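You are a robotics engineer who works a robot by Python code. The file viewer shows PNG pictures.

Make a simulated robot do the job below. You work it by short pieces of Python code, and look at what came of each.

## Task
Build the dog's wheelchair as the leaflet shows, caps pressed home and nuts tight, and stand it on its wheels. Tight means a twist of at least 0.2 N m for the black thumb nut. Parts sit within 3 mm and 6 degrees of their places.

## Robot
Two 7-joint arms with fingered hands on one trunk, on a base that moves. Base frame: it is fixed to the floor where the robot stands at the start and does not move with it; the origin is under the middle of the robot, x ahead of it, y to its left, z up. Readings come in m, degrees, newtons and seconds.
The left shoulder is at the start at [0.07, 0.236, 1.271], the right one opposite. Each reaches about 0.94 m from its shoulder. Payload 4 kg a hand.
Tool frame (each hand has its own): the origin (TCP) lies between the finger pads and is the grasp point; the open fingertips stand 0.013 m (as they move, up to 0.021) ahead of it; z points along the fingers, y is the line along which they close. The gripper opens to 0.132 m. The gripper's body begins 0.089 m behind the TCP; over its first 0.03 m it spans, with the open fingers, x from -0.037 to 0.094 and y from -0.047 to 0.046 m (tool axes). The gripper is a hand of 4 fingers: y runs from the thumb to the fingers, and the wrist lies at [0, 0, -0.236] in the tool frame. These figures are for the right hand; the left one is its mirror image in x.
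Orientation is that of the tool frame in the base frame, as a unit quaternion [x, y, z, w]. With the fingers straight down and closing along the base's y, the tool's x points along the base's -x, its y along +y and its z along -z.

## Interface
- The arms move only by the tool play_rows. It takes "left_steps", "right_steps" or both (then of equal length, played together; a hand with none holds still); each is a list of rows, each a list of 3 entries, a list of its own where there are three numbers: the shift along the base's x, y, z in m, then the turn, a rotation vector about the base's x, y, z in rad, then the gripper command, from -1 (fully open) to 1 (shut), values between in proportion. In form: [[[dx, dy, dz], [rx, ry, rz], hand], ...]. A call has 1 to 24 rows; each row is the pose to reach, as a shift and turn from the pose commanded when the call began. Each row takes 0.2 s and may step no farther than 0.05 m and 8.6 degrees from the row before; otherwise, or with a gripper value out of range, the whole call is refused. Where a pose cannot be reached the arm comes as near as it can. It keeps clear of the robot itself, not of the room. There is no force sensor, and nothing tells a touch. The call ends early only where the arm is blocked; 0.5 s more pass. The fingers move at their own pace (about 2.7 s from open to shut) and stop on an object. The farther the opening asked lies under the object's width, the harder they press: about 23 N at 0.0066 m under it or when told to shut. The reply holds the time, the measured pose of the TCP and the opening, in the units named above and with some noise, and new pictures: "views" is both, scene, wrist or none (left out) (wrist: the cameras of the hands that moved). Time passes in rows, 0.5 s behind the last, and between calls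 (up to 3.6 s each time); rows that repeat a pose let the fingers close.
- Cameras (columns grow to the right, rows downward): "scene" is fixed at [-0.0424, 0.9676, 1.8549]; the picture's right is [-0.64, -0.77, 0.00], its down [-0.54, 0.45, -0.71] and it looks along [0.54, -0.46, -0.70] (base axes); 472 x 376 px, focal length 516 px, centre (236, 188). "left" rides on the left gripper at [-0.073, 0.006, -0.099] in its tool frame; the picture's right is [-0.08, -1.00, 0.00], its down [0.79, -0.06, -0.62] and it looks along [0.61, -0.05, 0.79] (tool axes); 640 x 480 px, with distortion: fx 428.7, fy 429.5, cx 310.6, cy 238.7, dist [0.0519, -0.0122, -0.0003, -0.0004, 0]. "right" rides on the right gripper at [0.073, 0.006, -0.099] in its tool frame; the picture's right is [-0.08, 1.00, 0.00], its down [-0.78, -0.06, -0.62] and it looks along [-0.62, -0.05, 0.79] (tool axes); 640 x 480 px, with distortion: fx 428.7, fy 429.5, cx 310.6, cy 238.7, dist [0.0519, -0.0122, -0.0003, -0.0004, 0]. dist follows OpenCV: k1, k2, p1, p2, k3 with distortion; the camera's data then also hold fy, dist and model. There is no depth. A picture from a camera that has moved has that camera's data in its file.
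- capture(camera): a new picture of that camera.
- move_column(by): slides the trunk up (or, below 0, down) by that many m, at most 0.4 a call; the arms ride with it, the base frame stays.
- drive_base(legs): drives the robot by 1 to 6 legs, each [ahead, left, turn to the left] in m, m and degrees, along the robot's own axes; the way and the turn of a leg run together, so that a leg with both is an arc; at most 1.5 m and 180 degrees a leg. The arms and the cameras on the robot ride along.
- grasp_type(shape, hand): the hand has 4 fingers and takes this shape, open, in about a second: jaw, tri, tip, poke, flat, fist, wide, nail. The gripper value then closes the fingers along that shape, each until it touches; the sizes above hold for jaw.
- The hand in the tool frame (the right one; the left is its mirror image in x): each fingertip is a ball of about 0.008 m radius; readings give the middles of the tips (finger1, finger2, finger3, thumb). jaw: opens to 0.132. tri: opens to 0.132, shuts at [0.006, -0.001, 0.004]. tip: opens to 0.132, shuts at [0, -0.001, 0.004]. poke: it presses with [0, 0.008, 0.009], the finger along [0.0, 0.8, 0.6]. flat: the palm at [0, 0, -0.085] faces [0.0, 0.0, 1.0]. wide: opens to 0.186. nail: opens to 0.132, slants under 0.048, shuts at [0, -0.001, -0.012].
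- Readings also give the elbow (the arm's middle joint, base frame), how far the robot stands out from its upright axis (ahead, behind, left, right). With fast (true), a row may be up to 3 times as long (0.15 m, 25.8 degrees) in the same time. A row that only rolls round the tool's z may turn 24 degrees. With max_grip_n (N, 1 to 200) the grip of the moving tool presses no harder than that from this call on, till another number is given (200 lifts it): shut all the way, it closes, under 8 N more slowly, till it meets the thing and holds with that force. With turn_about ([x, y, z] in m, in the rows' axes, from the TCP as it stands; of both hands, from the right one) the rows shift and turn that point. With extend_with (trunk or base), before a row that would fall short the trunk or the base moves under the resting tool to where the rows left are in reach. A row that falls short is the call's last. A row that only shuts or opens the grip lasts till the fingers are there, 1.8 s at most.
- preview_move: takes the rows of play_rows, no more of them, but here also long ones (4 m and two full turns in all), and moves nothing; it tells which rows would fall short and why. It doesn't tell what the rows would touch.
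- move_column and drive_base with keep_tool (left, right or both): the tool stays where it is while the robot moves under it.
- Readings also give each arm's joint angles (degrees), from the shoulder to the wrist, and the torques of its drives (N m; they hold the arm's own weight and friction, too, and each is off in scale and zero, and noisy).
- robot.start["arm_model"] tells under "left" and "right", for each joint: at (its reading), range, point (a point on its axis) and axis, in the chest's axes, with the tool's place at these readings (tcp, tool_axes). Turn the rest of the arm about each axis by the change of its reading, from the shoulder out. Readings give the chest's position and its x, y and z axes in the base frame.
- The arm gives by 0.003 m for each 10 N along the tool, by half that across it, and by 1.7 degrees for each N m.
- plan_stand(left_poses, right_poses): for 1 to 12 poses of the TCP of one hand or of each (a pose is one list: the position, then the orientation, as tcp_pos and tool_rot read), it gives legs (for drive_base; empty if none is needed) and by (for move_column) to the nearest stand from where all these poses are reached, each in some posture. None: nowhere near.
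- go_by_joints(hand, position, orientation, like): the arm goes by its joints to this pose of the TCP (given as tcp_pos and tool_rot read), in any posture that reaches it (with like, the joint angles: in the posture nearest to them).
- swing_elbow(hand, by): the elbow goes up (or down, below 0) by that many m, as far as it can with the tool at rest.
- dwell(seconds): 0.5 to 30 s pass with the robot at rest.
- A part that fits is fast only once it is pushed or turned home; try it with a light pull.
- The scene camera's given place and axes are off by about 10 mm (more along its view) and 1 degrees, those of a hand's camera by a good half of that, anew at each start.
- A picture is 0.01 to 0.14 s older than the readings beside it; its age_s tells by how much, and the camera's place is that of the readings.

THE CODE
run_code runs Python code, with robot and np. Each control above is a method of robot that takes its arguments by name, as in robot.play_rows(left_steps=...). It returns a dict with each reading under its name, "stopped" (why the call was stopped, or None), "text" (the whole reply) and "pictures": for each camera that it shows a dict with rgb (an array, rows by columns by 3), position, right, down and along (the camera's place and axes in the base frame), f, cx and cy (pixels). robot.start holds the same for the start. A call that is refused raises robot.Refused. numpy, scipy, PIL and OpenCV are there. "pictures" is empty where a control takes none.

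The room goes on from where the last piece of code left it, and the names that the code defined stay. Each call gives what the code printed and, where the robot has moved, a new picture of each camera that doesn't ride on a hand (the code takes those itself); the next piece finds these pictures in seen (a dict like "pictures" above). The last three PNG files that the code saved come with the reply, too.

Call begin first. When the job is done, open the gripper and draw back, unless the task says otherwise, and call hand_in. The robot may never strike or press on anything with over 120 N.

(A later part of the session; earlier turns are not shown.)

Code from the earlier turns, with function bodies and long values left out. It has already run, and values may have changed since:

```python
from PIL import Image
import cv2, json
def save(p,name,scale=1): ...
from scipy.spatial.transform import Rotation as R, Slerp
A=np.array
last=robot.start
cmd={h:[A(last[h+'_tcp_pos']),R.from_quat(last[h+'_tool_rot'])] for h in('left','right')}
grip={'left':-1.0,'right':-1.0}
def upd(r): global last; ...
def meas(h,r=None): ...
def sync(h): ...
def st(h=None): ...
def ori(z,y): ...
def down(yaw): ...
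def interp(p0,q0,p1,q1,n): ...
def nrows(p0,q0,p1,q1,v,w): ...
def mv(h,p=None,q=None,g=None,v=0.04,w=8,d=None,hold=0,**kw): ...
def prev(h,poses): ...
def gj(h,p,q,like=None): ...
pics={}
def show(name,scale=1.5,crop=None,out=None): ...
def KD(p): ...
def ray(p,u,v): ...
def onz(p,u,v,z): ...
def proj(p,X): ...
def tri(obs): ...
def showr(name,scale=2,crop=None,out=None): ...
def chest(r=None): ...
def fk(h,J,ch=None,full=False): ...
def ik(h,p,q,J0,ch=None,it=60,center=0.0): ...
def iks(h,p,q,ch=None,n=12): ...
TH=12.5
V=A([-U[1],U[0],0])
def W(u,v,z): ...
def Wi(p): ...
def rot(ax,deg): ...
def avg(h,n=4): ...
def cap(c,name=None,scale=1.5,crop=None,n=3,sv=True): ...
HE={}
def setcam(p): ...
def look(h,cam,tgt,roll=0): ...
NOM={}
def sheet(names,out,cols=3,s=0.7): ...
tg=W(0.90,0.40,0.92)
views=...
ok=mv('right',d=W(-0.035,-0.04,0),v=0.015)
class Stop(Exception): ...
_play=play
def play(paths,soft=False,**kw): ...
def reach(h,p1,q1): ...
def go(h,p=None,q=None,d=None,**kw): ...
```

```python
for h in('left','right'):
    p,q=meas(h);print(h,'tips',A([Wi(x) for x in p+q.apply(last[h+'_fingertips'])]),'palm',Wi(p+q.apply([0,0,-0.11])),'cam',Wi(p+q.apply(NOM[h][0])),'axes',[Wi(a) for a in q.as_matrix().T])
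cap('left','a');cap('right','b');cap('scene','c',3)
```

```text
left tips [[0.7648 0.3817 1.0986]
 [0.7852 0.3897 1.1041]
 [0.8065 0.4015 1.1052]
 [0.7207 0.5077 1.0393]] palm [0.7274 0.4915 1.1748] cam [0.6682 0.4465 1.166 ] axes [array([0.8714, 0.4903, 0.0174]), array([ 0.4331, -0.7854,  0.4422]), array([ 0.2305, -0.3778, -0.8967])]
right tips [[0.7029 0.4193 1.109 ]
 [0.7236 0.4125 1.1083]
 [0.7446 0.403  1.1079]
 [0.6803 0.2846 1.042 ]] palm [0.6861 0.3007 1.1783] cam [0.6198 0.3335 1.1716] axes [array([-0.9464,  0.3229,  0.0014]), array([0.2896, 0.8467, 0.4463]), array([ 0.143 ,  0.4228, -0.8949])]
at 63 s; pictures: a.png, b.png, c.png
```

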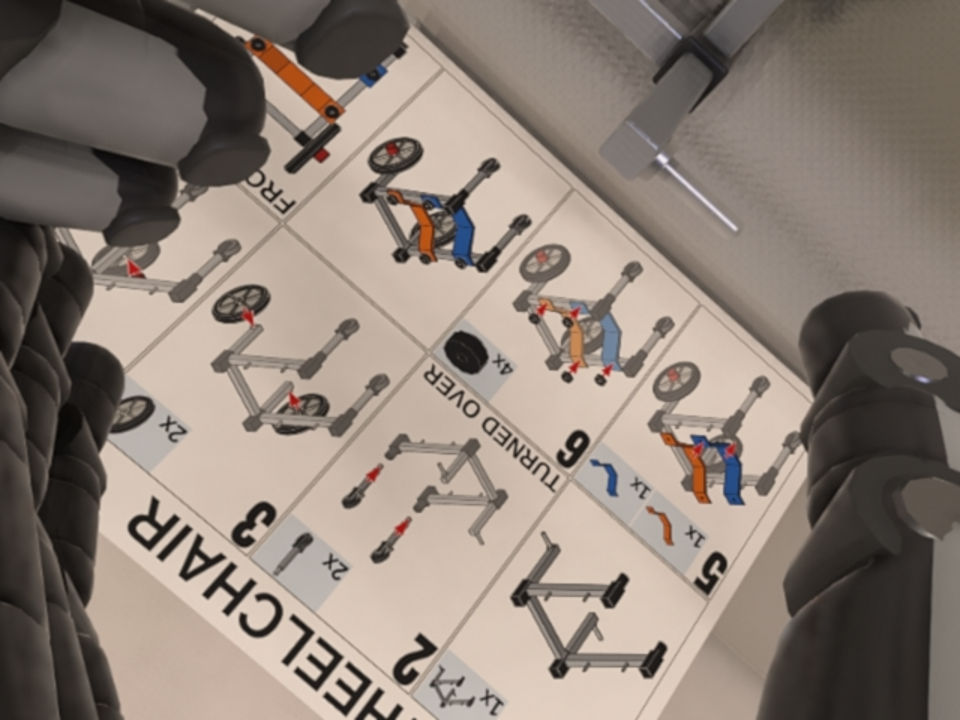

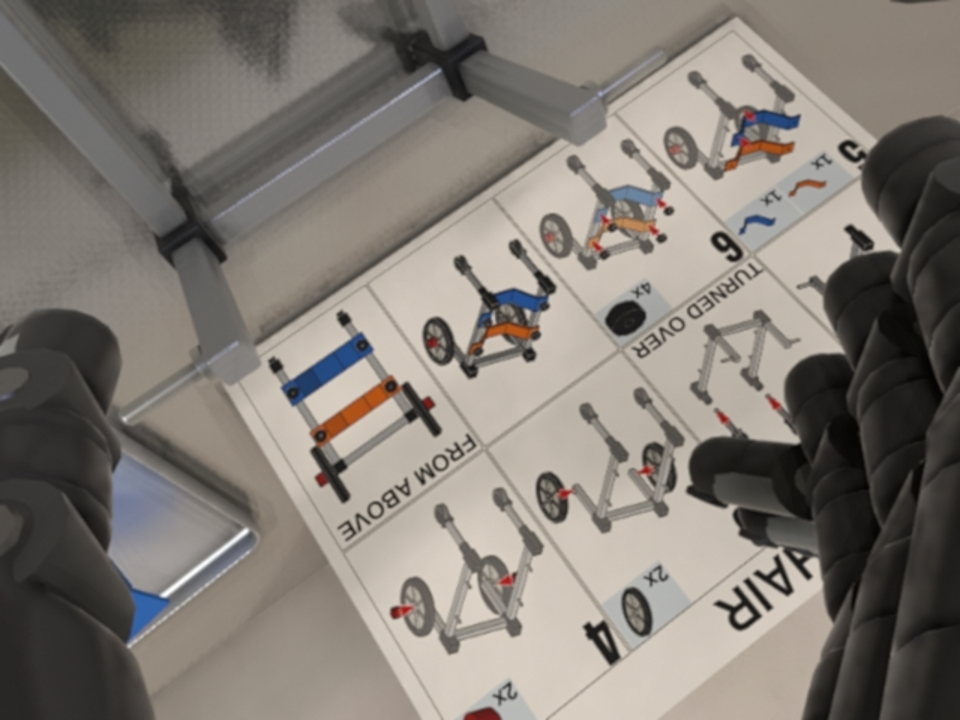

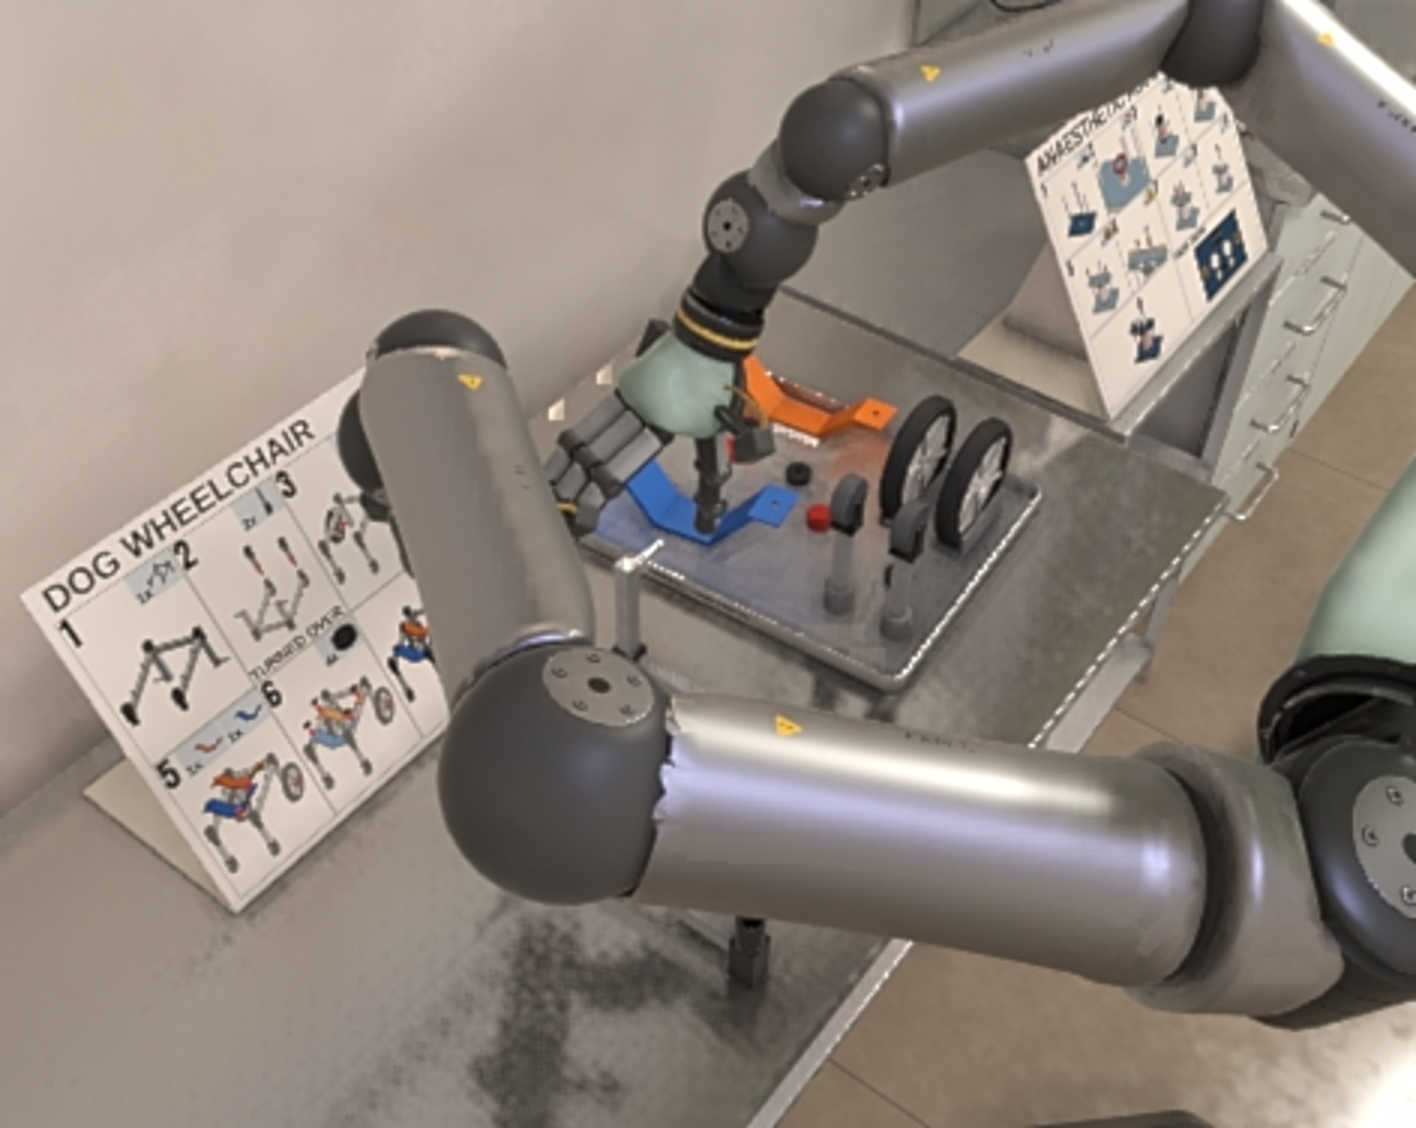

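```python
mv('right',d=W(-0.04,-0.012,0),v=0.015,soft=True)
print(last['left_joint torques'],last['right_joint torques'],last['left_fingertips'])
mv('right',d=W(-0.01,-0.10,0),v=0.02,soft=True)
print(last['left_joint torques'],last['right_joint torques'],last['left_fingertips'],last['right_fingertips'])
st()
```

```text
[20.85, -3.88, 8.81, -1.53, 0.92, 0.13, -0.09] [21.32, -0.14, 10.56, -0.93, 0.78, -0.04, -0.03] [[-0.0232, 0.0708, 0.0065], [-0.0008, 0.0737, 0.0052], [0.0236, 0.0742, 0.0047], [-0.0002, -0.0756, 0.0039]]
[20.18, -4.46, 9.0, -2.0, 0.83, 0.26, -0.06] [19.99, -2.39, 10.32, -0.26, 0.8, 0.0, -0.08] [[-0.0237, 0.0741, 0.0053], [-0.0008, 0.0737, 0.0052], [0.0236, 0.0742, 0.0047], [-0.0002, -0.0756, 0.0039]] [[0.0223, 0.0743, 0.0046], [0.0005, 0.0743, 0.0053], [-0.0228, 0.0742, 0.0051], [-0.0003, -0.0768, 0.0037]]
left t 66.4 p [0.6328 0.6026 1.0703] dp [ 2.5331  0.0006 -0.9425] dr [0.1  0.16 0.01] w 0.1319 J [116.0, 45.0, -116.0, 90.9, -55.1, 22.7, 80.5]
right t 66.4 p [0.5924 0.3661 1.0853] dp [ 6.9736 -4.6329  5.4   ] dr [ 1.23  0.24 -1.82] w 0.132 J [115.6, 33.1, -108.2, 106.5, -51.3, 16.3, 101.4]
at 66 s; pictures: scene
```

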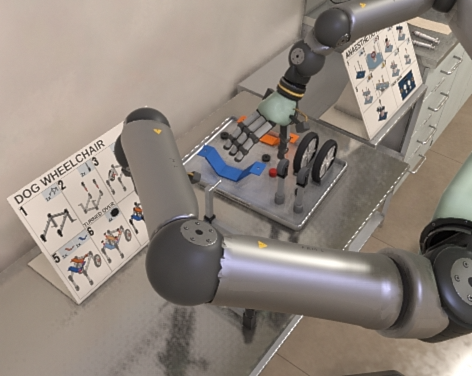

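```python
sync('left');sync('right')
def spheres(h,p,q,g=-1):
    s=1 if h=='right' else -1
    o=0.008+0.066*(1-g)/2
    L=[([0,0,-0.115],.05),([0,0,-0.18],.045),([0,0,-0.236],.055),([0.075*s,0.006,-0.105],.025)]
    for x in(-.023,.023):
        L+=[([x,o,0.003],.013),([x,(o+.04)/2+.012,-0.045],.02)]
    L+=[([0,-o,0.003],.013),([0,-(o+.04)/2-.012,-0.045],.02)]
    return p+q.apply([l[0] for l in L]),A([l[1] for l in L])
def gap(pl,ql,gl,pr,qr,gr):
    a,ra=spheres('left',pl,ql,gl);b,rb=spheres('right',pr,qr,gr)
    return (np.linalg.norm(a[:,None]-b[None],axis=2)-ra[:,None]-rb[None]).min()
def play(paths,soft=False,mingap=0.02,**kw):
    n=len(next(iter(paths.values())))
    for i in range(n):
        s={h:(paths[h][i] if h in paths else (cmd[h][0],cmd[h][1],grip[h])) for h in('left','right')}
        gp=gap(*s['left'],*s['right'])
        if gp<mingap: raise Stop('hands too near: row %d gap %.3f'%(i,gp))
    ok=_play(paths,**kw)
    if not ok and not soft: raise Stop('move failed')
    return ok
go('left',W(0.66,0.74,1.10),rot(V,-15)*down(-90+TH))
st('left')
views=[(W(.6,.46,1.2),25),(W(.64,.44,1.18),-20),(W(.60,.32,1.22),-40),(W(.66,.36,1.16),40)]
for i,(c,ro) in enumerate(views):
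    p,q=look('right',c,tg,ro)
    try:
        go('right',p,q,hold=3)
        cap('right','cr%d'%(i+4),sv=False);st('right')
    except Stop as e:
        print(e)
        if 'failed' in str(e):break
sheet(['cr%d'%i for i in range(4,8)],'sheet',2)
```

```text
left t 69.0 p [0.4825 0.865  1.1014] dp [-1.6901 -0.3092  1.4   ] dr [-0.14 -0.04 -0.02] w 0.1319 J [137.7, 66.8, -130.4, 92.8, -79.4, 11.8, 22.9]
right t 71.4 p [0.5759 0.5811 1.1145] dp [ 0.8001 -0.8009  0.6133] dr [ 0.08  0.12 -0.1 ] w 0.132 J [120.3, -16.4, -110.4, 61.4, -64.4, 27.9, 105.9]
NOT IN REACH right hand would fall short: row 1 (row 1: the arm would meet the robot's body; short by 0.043 m and 41.0 degrees; no clear posture reaches the last pose from here; it does with the base 0.141 m ahead and 0.141 to the left; it does with the tool turned by [28.0, -9.0, 7.0] degrees about the base axes; with extend_with the robot looks for a place from which the rows are in reach)
NOT IN REACH right hand would fall short: row 1 (row 1: the arm would meet the robot's body; short by 0.073 m and 52.0 degrees; the last pose is in reach with the trunk moved by 0.15 m; with extend_with the robot looks for a place from which the rows are in reach)
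right t 73.1 p [0.647  0.532  1.0713] dp [1.5446 3.176  0.1254] dr [-0.21  0.13 -0.2 ] w 0.132 J [108.9, 5.8, -108.8, 73.1, -47.2, 21.1, 98.7]
at 73 s; pictures: scene, sheet.png
```

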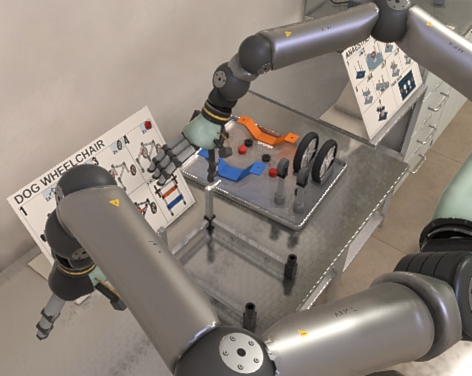

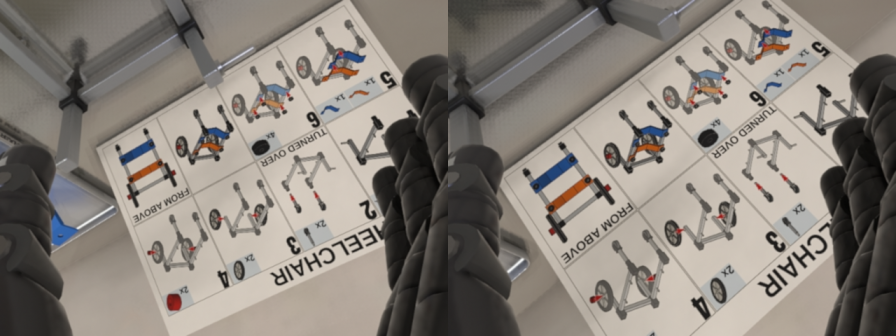

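```python
from scipy.optimize import least_squares
from scipy.sparse import lil_matrix
for p in pics.values():
    if 'nom' not in p:p['nom']=(A(p['position']),R.from_matrix(np.c_[p['right'],p['down'],p['along']]).as_matrix())
O0=W(0.835,0.66,0.81);E1=-V;E2=W(0.5,0,0.866);res=0.0007;NW,NH=620,470
gx,gy=np.meshgrid(np.arange(NW),np.arange(NH))
def P3(x,y): return O0+np.multiply.outer(x*res-0.005,E1)+np.multiply.outer((NH-y)*res-0.01,E2)
def rect(nm,H=np.eye(3)):
    g=cv2.perspectiveTransform(np.c_[gx.ravel(),gy.ravel()].astype(float)[None],H)[0]
    uv=proj(nm,P3(g[:,0],g[:,1])).reshape(NH,NW,2).astype(np.float32)
    im=cv2.remap(cv2.cvtColor(pics[nm]['rgb'],cv2.COLOR_RGB2GRAY),uv[...,0],uv[...,1],cv2.INTER_CUBIC)
    return im,uv
def nrm(im):
    f=im.astype(np.float32);f=cv2.GaussianBlur(f,(0,0),1.0);m=cv2.GaussianBlur(f,(0,0),12)
    return np.clip(128+160*(f/(m+5)-1),0,255).astype(np.uint8)
ref,_=rect('cl2');sift=cv2.SIFT_create();k0,d0=sift.detectAndCompute(ref,None)
msk=np.zeros_like(ref);msk[25:-25,20:-20]=255
c0=cv2.goodFeaturesToTrack(nrm(ref),250,0.05,12,mask=msk,blockSize=7)
names=[n for n in ['cl%d'%i for i in range(8)]+['lf1','lf2','lf3','lf4','l2']+['cr%d'%i for i in range(8)]+['r2','s0'] if n in pics]
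OBS={}
for nm in names:
    im,_=rect(nm);k,d=sift.detectAndCompute(im,None)
    m=[a for a,b in cv2.BFMatcher().knnMatch(d0,d,k=2) if a.distance<0.8*b.distance]
    H,inl=cv2.findHomography(A([k0[a.queryIdx].pt for a in m]),A([k[a.trainIdx].pt for a in m]),cv2.RANSAC,2.0)
    im,uv=rect(nm,H)
    c1,s,e=cv2.calcOpticalFlowPyrLK(nrm(ref),nrm(im),c0,None,winSize=(21,21),maxLevel=1)
    ok=(s[:,0]==1)&(e[:,0]<(9 if nm!='s0' else 14))&(np.linalg.norm(c1-c0,axis=2)[:,0]<2.5)
    g=cv2.perspectiveTransform(c1.astype(float),H)[:,0];px=proj(nm,P3(g[:,0],g[:,1]))
    ok&=(px[:,0]>8)&(px[:,0]<632)&(px[:,1]>8)&(px[:,1]<472)
    OBS[nm]=(np.where(ok)[0],px[ok]);print(nm,inl.sum(),ok.sum(),end='; ')
Image.fromarray(ref).save('ref.png')
```

```text
cl0 563 208; cl1 719 234; cl2 1608 250; cl3 641 233; cl4 597 235; cl5 560 209; cl6 670 234; cl7 466 194; lf1 339 143; lf2 274 116; lf3 208 96; lf4 275 107; l2 386 128; cr0 448 170; cr1 506 211; cr2 456 198; cr3 557 202; cr4 588 209; cr7 538 188; r2 241 83; s0 376 228;
at 73 s; pictures: ref.png
```

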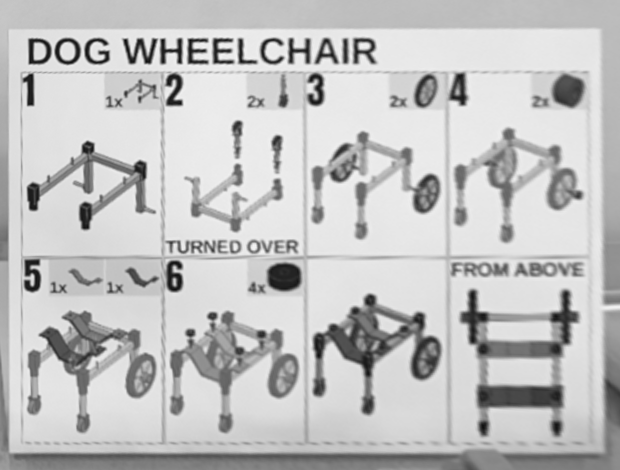

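```python
names2=[n for n in names if n!='s0']
NP=len(c0);xy0=np.c_[c0[:,0,0]*res-0.005,(NH-c0[:,0,1])*res-0.01]
UN={n:cv2.undistortPoints(OBS[n][1][:,None].astype(float),*KD(pics[n]))[:,0] for n in names}
N0=np.cross(E1,E2)
def unpack(x):
    return {'left':x[0:6],'right':x[6:12]},x[12:15],x[15:15+6*len(names2)].reshape(-1,6),xy0+x[15+6*len(names2):].reshape(-1,2)
def pts3(pl,xy): return O0+xy[:,:1]*E1+xy[:,1:]*E2+(pl[0]+pl[1]*xy[:,:1]+pl[2]*xy[:,1:])*N0
def resid(x,sp,sr):
    he,pl,pv,xy=unpack(x);X=pts3(pl,xy);out=[]
    for i,n in enumerate(names2):
        o,C=pics[n]['nom'];e=he[pics[n]['cam']]
        o2=o+C@e[:3]+pv[i,:3];C2=R.from_rotvec(pv[i,3:]).as_matrix()@C@R.from_rotvec(e[3:]).as_matrix()
        c=(X[OBS[n][0]]-o2)@C2;out.append(((c[:,:2]/c[:,2:]-UN[n])*429/0.3).ravel())
    out.append((pv/A([sp]*3+[sr]*3)).ravel());out.append(x[:12]/A(([0.006]*3+[0.012]*3)*2))
    return np.concatenate(out)
def solve(sp,sr,x=None):
    nx=15+6*len(names2)+2*NP
    x=np.zeros(nx) if x is None else x.copy();n0=15+6*len(names2)
    rowpt=np.concatenate([np.repeat(OBS[n][0],2) for n in names2]);no=len(rowpt)
    for it in range(6):
        r=resid(x,sp,sr);J=np.zeros((len(r),nx))
        for k in range(n0):
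            d=np.zeros(nx);d[k]=1e-6;J[:,k]=(resid(x+d,sp,sr)-r)/1e-6
        for a in(0,1):
            d=np.zeros(nx);d[n0+a::2]=1e-6;J[np.arange(no),n0+2*rowpt+a]=((resid(x+d,sp,sr)-r)/1e-6)[:no]
        w=np.ones(len(r))
        if it>1:w[:no]=1/np.sqrt(1+(r[:no]/1.5)**2)
        Jw=J*w[:,None];Hh=Jw.T@Jw+1e-3*np.eye(nx);x-=np.linalg.solve(Hh,Jw.T@(r*w))
    r=resid(x,sp,sr);sd=np.sqrt(np.diag(np.linalg.inv(Hh)))
    return x,np.median(np.abs(r[:no]))*0.3,sd
x,md,sd=solve(0.001,0.003);he,pl,pv,xy=unpack(x)
print(md,{k:(v[:3]*1000,np.degrees(v[3:])) for k,v in he.items()},sd[:12]*1000)
for n,v in zip(names2,pv):print(n,(v[:3]*1000).round(2),np.degrees(v[3:]).round(3))
```

```text
0.02945281474713903 {'left': (array([0.2687, 2.634 , 5.4593]), array([-0.494 ,  0.5103, -0.095 ])), 'right': (array([0.024 , 0.3221, 5.1496]), array([0.2006, 0.1716, 0.3872]))} [0.6259 0.7222 1.1875 1.5632 1.5094 1.8614 0.7512 0.8015 1.3097 1.7561 1.7151 1.9897]
cl0 [-0.57  0.8   0.03] [-0.008 -0.031  0.045]
cl1 [0.45 0.72 0.56] [-0.066  0.035 -0.029]
cl2 [-0.4  -0.49 -0.18] [-0.002  0.018  0.048]
cl3 [ 0.31  0.89 -0.56] [ 0.024 -0.003  0.049]
cl4 [ 0.01 -0.42  0.48] [0.014 0.032 0.153]
cl5 [ 1.18 -1.14 -0.1 ] [ 0.083  0.016 -0.038]
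cl6 [-0.16 -0.09 -0.43] [-0.041 -0.021 -0.028]
cl7 [ 1.37  0.03 -1.24] [-0.013 -0.094 -0.083]
lf1 [ 0.21 -0.23 -0.24] [-0.053  0.018 -0.041]
lf2 [-1.   -0.56  0.44] [-0.03   0.072 -0.065]
lf3 [-0.22  0.24  0.3 ] [0.138 0.    0.074]
lf4 [-0.    0.35  0.79] [-0.036 -0.014 -0.025]
l2 [-0.35 -0.12 -0.25] [ 0.007  0.045 -0.049]
cr0 [-0.54 -0.83  0.13] [-0.072 -0.024 -0.049]
cr1 [-0.45 -0.06  0.13] [ 0.08  -0.016  0.074]
cr2 [0.04 1.71 0.18] [ 0.074  0.053 -0.02 ]
cr3 [ 0.91 -0.03  0.54] [0.062 0.    0.062]
cr4 [-0.17  0.27  0.35] [ 0.01  -0.024 -0.001]
cr7 [-0.14 -0.23 -0.76] [-0.027 -0.026  0.004]
r2 [-0.48 -0.82 -0.16] [-0.122  0.122 -0.063]
at 73 s; pictures: none, as the robot has not moved
```

```python
D=[]
for n,v in zip(names2,pv):
    p=pics[n];P,Q=p['tcp'];c,M=NOM[p['cam']]
    d=P+Q.apply(c)-p['nom'][0];dr=R.from_matrix(Q.as_matrix()@M@p['nom'][1].T).as_rotvec()
    D.append(np.r_[d,dr])
D=A(D)
print('std tcp-cam',D.std(0)*1000,'std pv',pv.std(0)*1000,'std pv-D',(pv-D).std(0)*1000,'half',(pv-D/2).std(0)*1000)
print(D[:,:3].mean(0)*1000)
X=pts3(pl,xy)
def fs(e):
    o,C=pics['s0']['nom'];c=(X[OBS['s0'][0]]-(o+C@e[:3]))@(C@R.from_rotvec(e[3:]).as_matrix())
    return np.r_[((c[:,:2]/c[:,2:]-UN['s0'])*516/0.3).ravel(),e/A([.012]*3+[.02]*3)]
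s=least_squares(fs,np.zeros(6),loss='soft_l1');print(s.x[:3]*1000,np.degrees(s.x[3:]),np.median(np.abs(s.fun))*.3)
HE.update(he);HE['scene']=s.x
for p in pics.values(): setcam(p)
print([Wi(a) for a in pts3(pl,A([[0,0],[0.41,0],[0,0.3],[0.41,0.3]]))])
```

```text
std tcp-cam [0.7208 0.9506 0.74   1.2056 1.1764 1.2723] std pv [0.5867 0.6582 0.486  1.0676 0.7737 1.0379] std pv-D [0.4796 0.7283 0.6332 1.2075 1.3084 1.2818] half [0.3965 0.5059 0.4263 0.9672 0.8996 0.9775]
[ 0.4669 -0.435  -0.2678]
[ -3.1467   5.5206 -12.0499] [-0.2838  0.4069 -0.818 ] 0.06503921527449935
[array([0.8451, 0.66  , 0.8042]), array([0.848 , 0.25  , 0.8025]), array([0.9952, 0.66  , 1.0639]), array([0.9981, 0.25  , 1.0623])]
at 73 s; pictures: none, as the robot has not moved
```

```python
for h in('left','right'):
    cs=[];Ms=[]
    for nm in names2:
        p=pics[nm]
        if p['cam']==h:
            P,Q=p['tcp'];cs.append(Q.inv().apply(p['nom'][0]-P));Ms.append(Q.inv().as_matrix()@p['nom'][1])
    print(np.mean(cs,0),R.from_matrix(A(Ms)).mean().as_matrix())
# nominal mount (mirror images)
NOM['left']=(A([-0.0733,0.0058,-0.0990]),NOM['left'][1])
S_=np.diag([-1,1,1.]);Mr=R.from_matrix(A([NOM['right'][1],S_@NOM['left'][1]@S_,S_@NOM['left'][1]@S_])).mean().as_matrix()
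NOM['right']=(A([0.0733,0.0058,-0.0990]),Mr);NOM['left']=(NOM['left'][0],S_@Mr@S_)
def fuse(p):
    if p['cam']=='scene' or 'raw' in p:return
    p['raw']=p['nom'];c,M=NOM[p['cam']];P,Q=p['tcp']
    Qc=R.from_matrix(p['raw'][1]@M.T);Qm=R.from_quat([Q.as_quat(),Qc.as_quat()]).mean()
    Pm=(P+p['raw'][0]-Qc.apply(c))/2
    p['pose']=(Pm,Qm);p['nom']=(Pm+Qm.apply(c),Qm.as_matrix()@M)
for p in pics.values():fuse(p)
x,md,sd=solve(0.0005,0.001,x);he,pl,pv,xy=unpack(x)
print(md,{k:(v[:3]*1000,np.degrees(v[3:])) for k,v in he.items()},sd[:12]*1000,pv.std(0)*1000)
HE.update(he)
for p in pics.values(): setcam(p)
def cap(c,name=None,scale=1.5,crop=None,n=3,sv=True):
    ims=[]
    for i in range(n):
        r=robot.capture(camera=c);p=r['pictures'][c];ims.append(p['rgb'].astype(np.float32))
    p=dict(p);p['rgb']=np.mean(ims,0).round().astype(np.uint8);p['cam']=c
    p['nom']=(A(p['position']),R.from_matrix(np.c_[p['right'],p['down'],p['along']]).as_matrix())
    if c!='scene':
        p['tcp']=meas(c);p['tips']=A(last[c+'_fingertips']);p['J']=last[c+'_joint angles'];p['cmd']=(cmd[c][0].copy(),cmd[c][1]);fuse(p)
    setcam(p)
    if name:
        pics[name]=p
        if sv: show(name,scale,crop)
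    return p
def pose(h): return cap(h,n=1)['pose']
qR=down(90+TH)
go('right',W(0.56,0.30,1.06),rot(V,10)*qR,hold=2);cap('right','f1',2)
go('right',W(0.58,0.05,1.10),rot(V,10)*qR,hold=2);cap('right','t1',2)
go('right',W(0.72,0.02,1.06),rot(V,15)*qR,hold=2);cap('right','t2',2)
st()
```

```text
[-0.0743  0.0054 -0.099 ] [[-0.077   0.7843  0.6155]
 [-0.997  -0.0605 -0.0476]
 [-0.0001 -0.6174  0.7867]]
[ 0.0731  0.0063 -0.0999] [[-0.0786 -0.7852 -0.6142]
 [ 0.9969 -0.0625 -0.0476]
 [-0.001  -0.6161  0.7877]]
0.030005604691029704 {'left': (array([0.4065, 2.2121, 6.4247]), array([-0.5287,  0.5201, -0.0779])), 'right': (array([-0.0643,  0.4867,  6.1164]), array([0.2075, 0.1618, 0.435 ]))} [0.3379 0.381  0.6342 0.595  0.6672 0.8854 0.4091 0.4301 0.6912 0.6852 0.7484 0.9178] [0.3632 0.4295 0.4115 0.7544 0.552  0.7845]
left t 79.7 p [0.4827 0.8653 1.1017] dp [-1.4901 -0.0092  1.7   ] dr [-0.14 -0.04 -0.02] w 0.1319 J [139.7, 66.1, -132.5, 92.9, -78.8, 12.7, 23.2]
right t 79.7 p [0.6983 0.1772 1.0593] dp [-0.3043  1.8376 -0.7   ] dr [ 0.22  0.18 -0.13] w 0.132 J [115.4, 6.6, -145.8, 51.5, -82.7, 60.6, 27.6]
at 80 s; pictures: scene, f1.png, t1.png, t2.png
```

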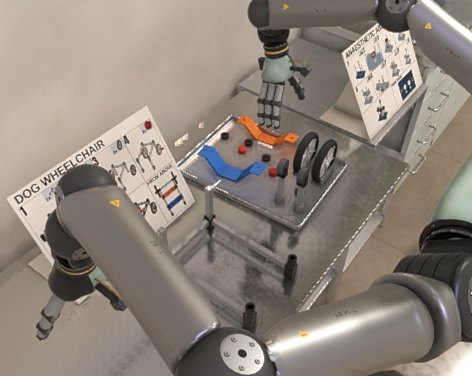

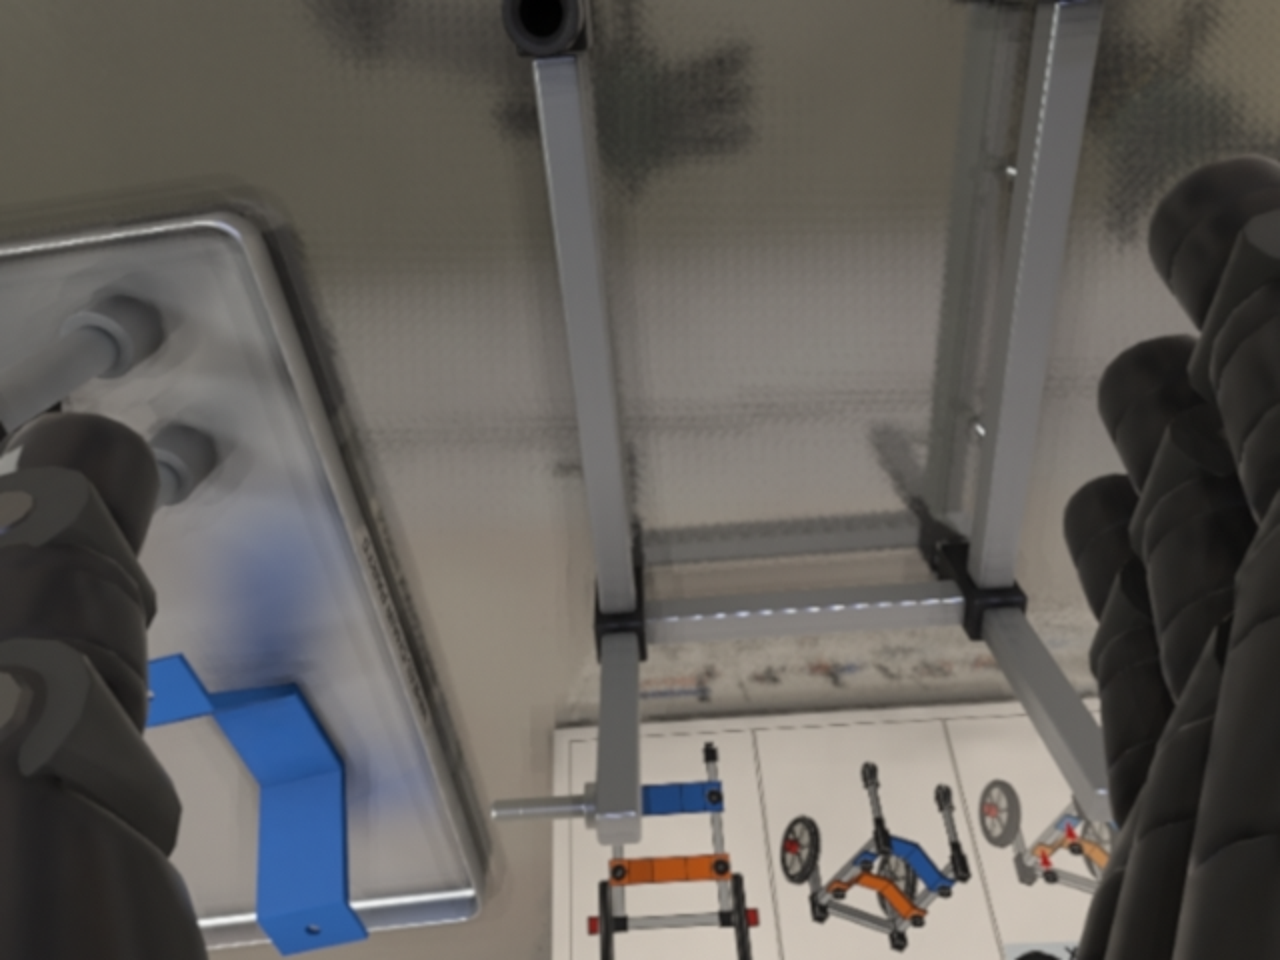

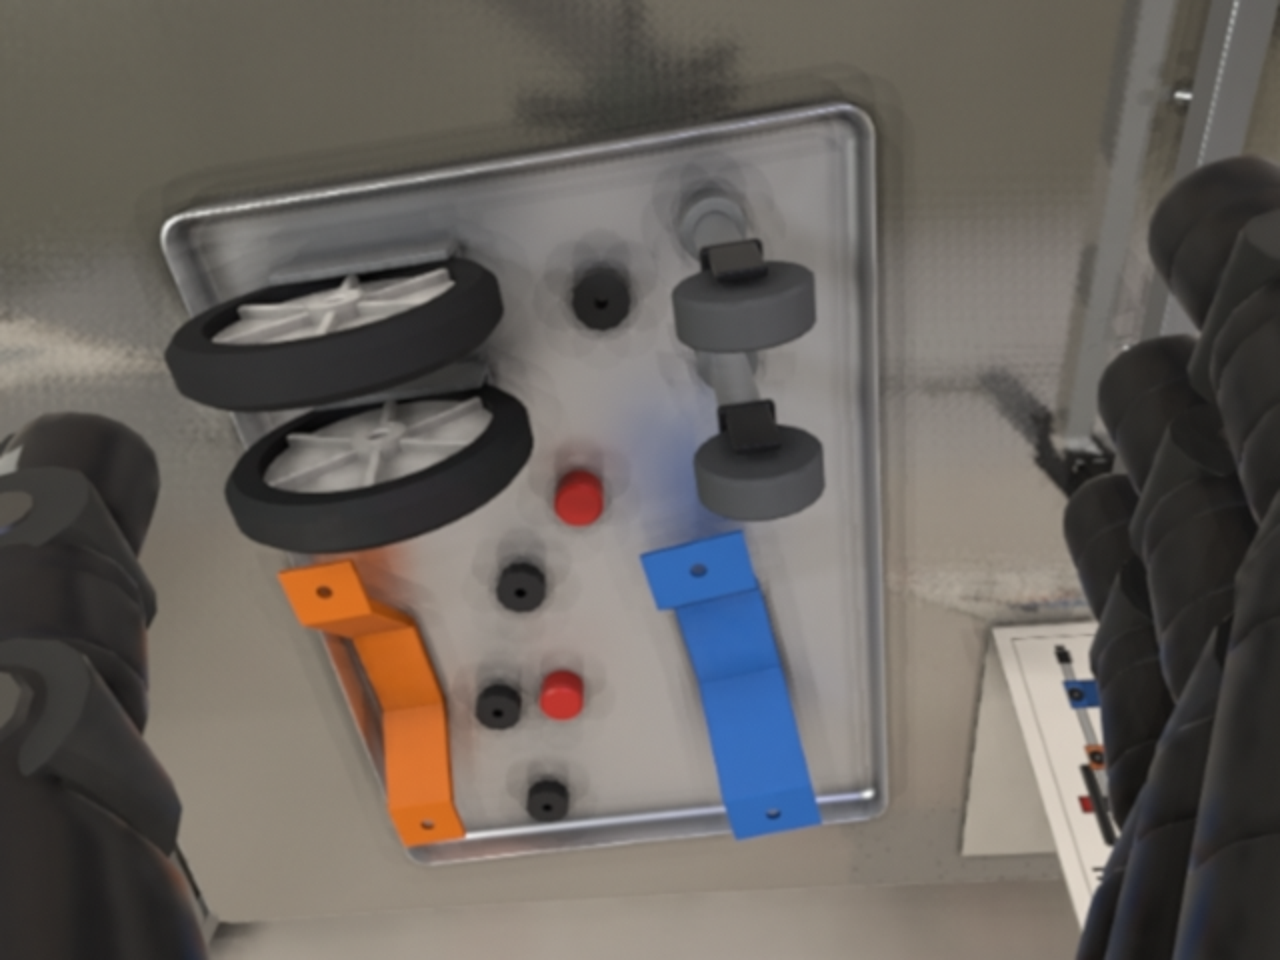

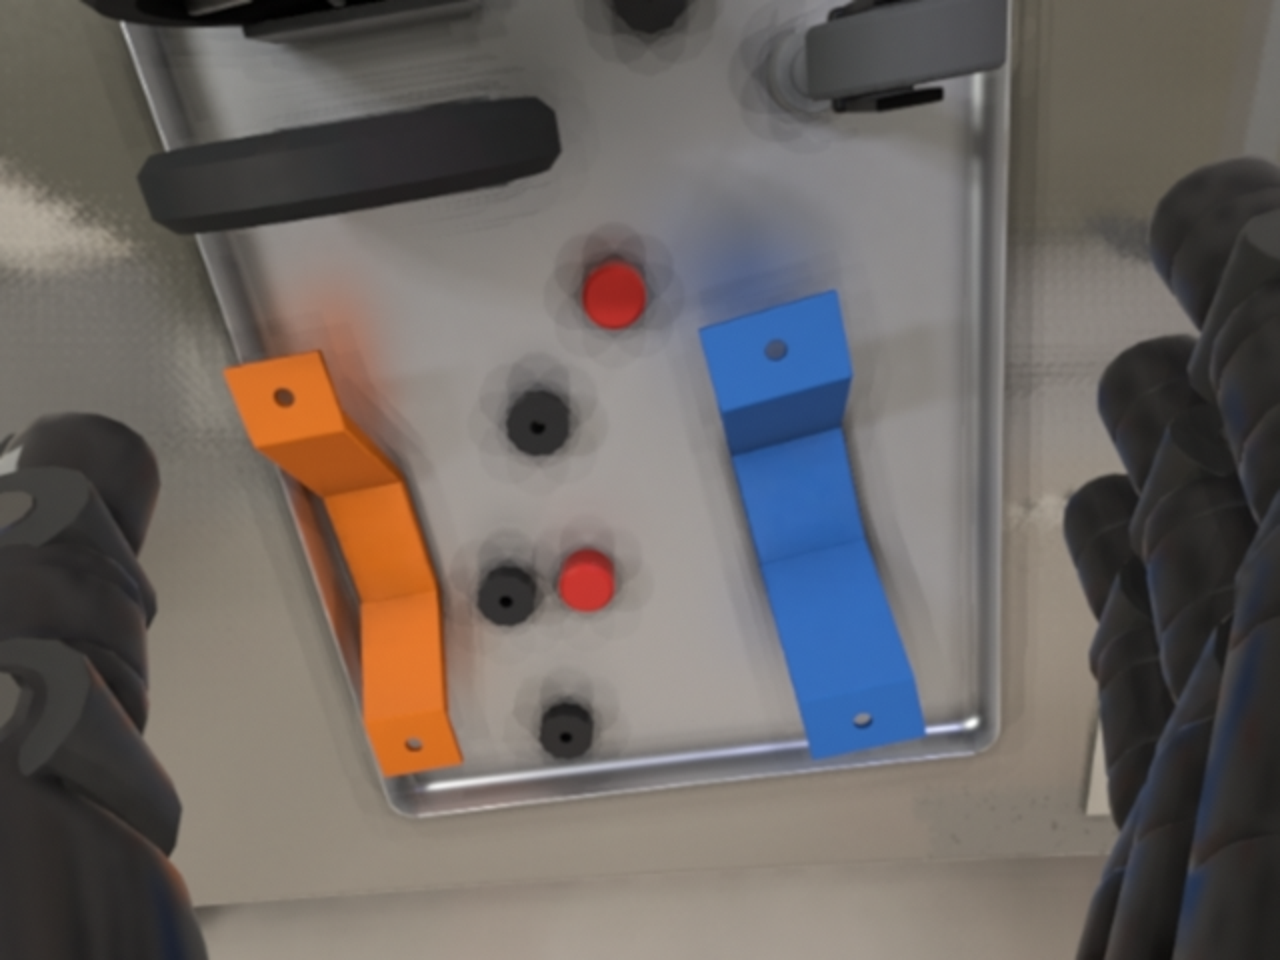

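```python
def T(*o,s=2,lab=''):
    X,e=tri([(n,(u+.5)/s-.5,(v+.5)/s-.5) for n,u,v in o]);print(lab,Wi(X),e);return X
for lab,a,b in[('blue1',(698,570),(776,349)),('blue2',(773,813),(863,720)),('or1',(324,592),(284,397)),('or2',(427,825),(414,744)),('nut2',(520,593),(537,428)),('nut3',(497,713),(506,601)),('nut4',(547,807),(566,737)),('cap1',(579,503),(614,298)),('cap2',(562,700),(586,584)),
 ('bc1',(641,555),(700,328)),('bc2',(742,532),(836,290)),('bc3',(659,609),(722,412)),('bc4',(757,588),(852,376)),('bb1',(699,684),(764,565)),('bb2',(779,668),(866,540)),('bf1',(736,838),(813,759)),('bf2',(821,822),(925,735)),
 ('oc1',(279,574),(226,369)),('oc2',(352,560),(320,351)),('oc3',(300,628),(256,447)),('oc4',(372,614),(347,427)),('ob1',(383,711),(362,602)),('ob2',(443,704),(437,589)),('of1',(405,846),(385,776)),('of2',(465,837),(463,763))]:
    T(('t1',*a),('t2',*b),lab=lab)
go('right',W(0.50,0.08,1.06),rot(V,-10)*qR,hold=2);cap('right','t3',2)
go('right',W(0.47,0.30,1.02),rot(V,5)*qR,hold=2);cap('right','f2',2)
st()
```

```text
blue1 [0.7591 0.0713 0.8671] [0.4, 0.4]
blue2 [0.9231 0.1059 0.868 ] [0.2, 0.2]
or1 [ 0.7674 -0.1149  0.852 ] [0.6, 0.6]
or2 [ 0.9326 -0.093   0.8548] [0.6, 0.6]
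nut2 [ 0.7978 -0.0241  0.821 ] [0.5, 0.5]
nut3 [ 0.8804 -0.0485  0.8231] [0.7, 0.7]
nut4 [ 0.9599 -0.0287  0.8231] [0.4, 0.4]
cap1 [0.7459 0.0136 0.8181] [0.4, 0.4]
cap2 [ 0.8757 -0.0103  0.8207] [0.1, 0.1]
bc1 [0.7498 0.0449 0.865 ] [0.4, 0.4]
bc2 [0.7402 0.0925 0.866 ] [0.3, 0.3]
bc3 [0.7818 0.0515 0.8651] [0.4, 0.4]
bc4 [0.7713 0.0987 0.8672] [0.1, 0.1]
bb1 [0.8736 0.0715 0.8169] [1.1, 1.1]
bb2 [0.863  0.1174 0.8192] [0.7, 0.7]
bf1 [0.9444 0.0852 0.8658] [0.3, 0.3]
bf2 [0.9344 0.1329 0.866 ] [0.2, 0.2]
oc1 [ 0.755  -0.1341  0.8518] [0.7, 0.7]
oc2 [ 0.7512 -0.0979  0.8498] [0.4, 0.4]
oc3 [ 0.7855 -0.1296  0.8556] [1.3, 1.3]
oc4 [ 0.7799 -0.0922  0.8559] [0.8, 0.8]
ob1 [ 0.8804 -0.1184  0.8151] [0.6, 0.6]
ob2 [ 0.8729 -0.0799  0.8208] [0.5, 0.5]
of1 [ 0.9514 -0.1102  0.8527] [0.5, 0.5]
of2 [ 0.9462 -0.073   0.8534] [0.7, 0.7]
left t 84.4 p [0.4833 0.8649 1.1022] dp [-0.8901 -0.4092  2.2   ] dr [-0.02 -0.02 -0.  ] w 0.1319 J [139.3, 66.0, -132.6, 93.1, -78.5, 12.6, 23.5]
right t 84.4 p [0.3951 0.3978 1.02  ] dp [1.1728 3.1846 0.    ] dr [ 0.3   0.11 -0.1 ] w 0.132 J [118.2, 3.0, -106.7, 112.0, -63.4, 25.2, 110.0]
at 84 s; pictures: scene, t3.png, f2.png
```

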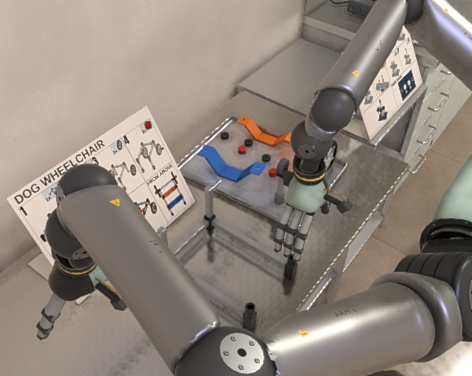

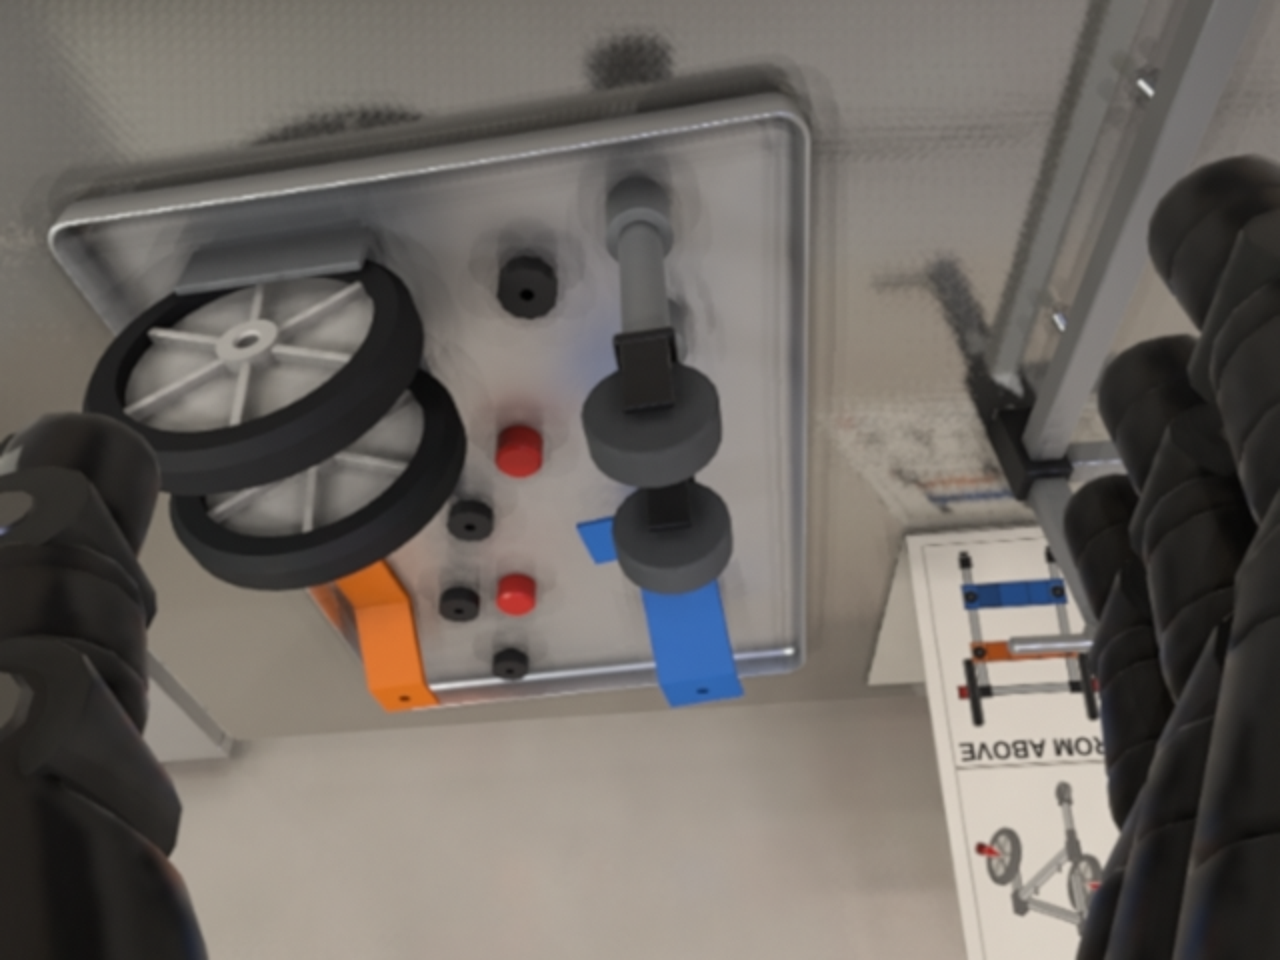

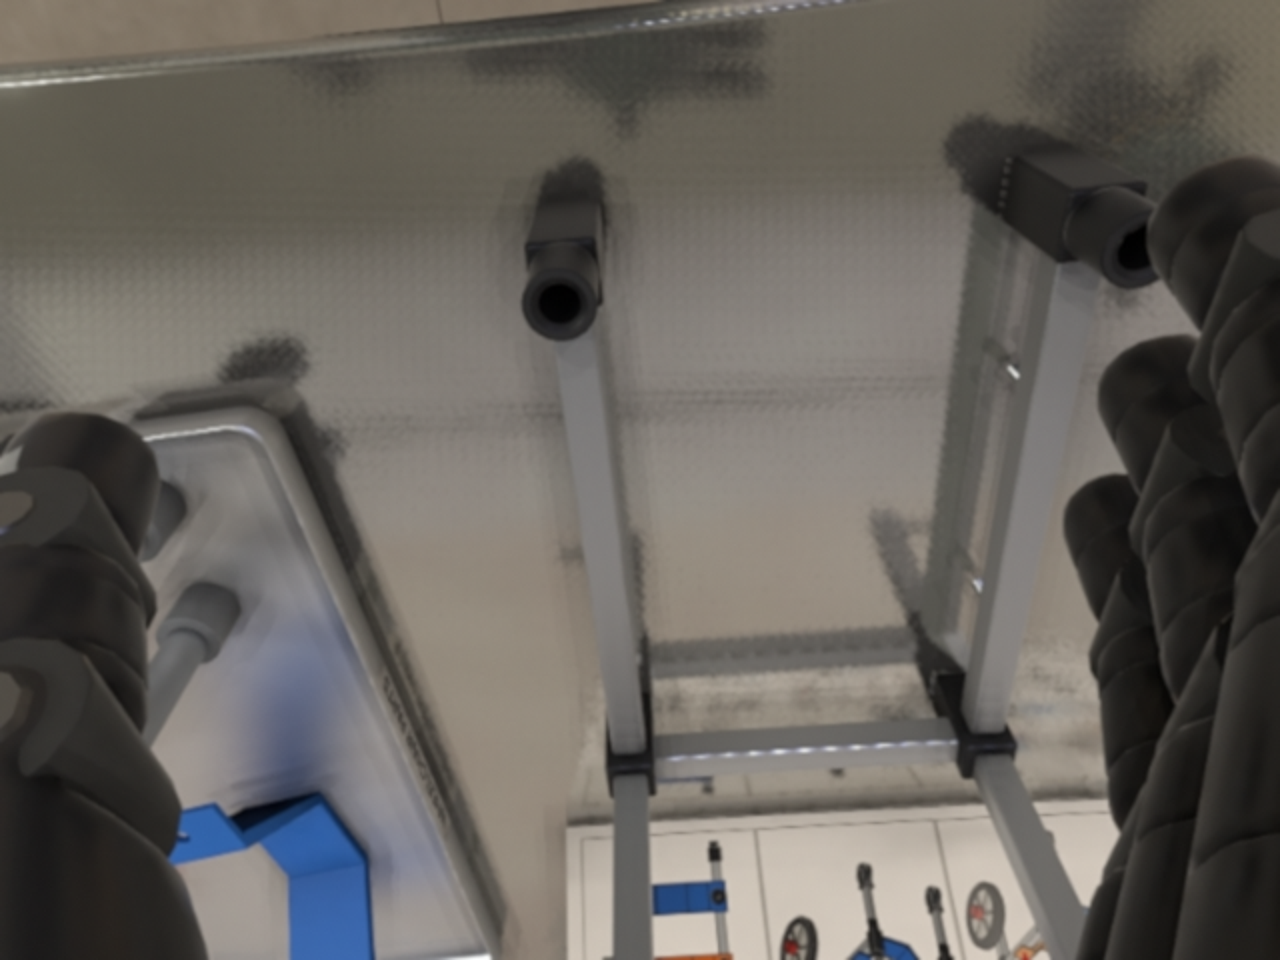

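```python
go('right',W(0.50,0.38,1.02),rot(V,5)*qR,hold=2);cap('right','f3',2)
go('right',W(0.50,0.12,1.05),rot(V,-20)*qR)
go('right',W(0.48,0.05,0.92),rot(V,-40)*qR,hold=2);cap('right','t4',2)
st()
T(('f1',541,15),('f2',560,302),lab='sockR')
T(('t1',333,300),('t3',247,340),lab='hub1')
T(('t1',601,302),('t3',527,294),lab='nut1')
T(('f1',493,811),('t3',1010,646),lab='axleR tip')
```

```text
Traceback (most recent call last):
  File "code26", line 3, in <module>
    go('right',W(0.50,0.12,1.05),rot(V,-20)*qR)
    ~~^^^^^^^^^^^^^^^^^^^^^^^^^^^^^^^^^^^^^^^^^
  File "code17", line 19, in go
    if not ok: raise Stop('NOT IN REACH '+t)
               ^^^^^^^^^^^^^^^^^^^^^^^^^^^^^
Stop: NOT IN REACH right hand would fall short: row 1 (row 1: joint 4, 5 at its end (1 is at the shoulder); short by 0.01 m and 1.0 degrees; the last pose is in reach with the trunk moved by -0.05 m; with extend_with the robot looks for a place from which the rows are in reach)
at 86 s; pictures: scene, f3.png
```

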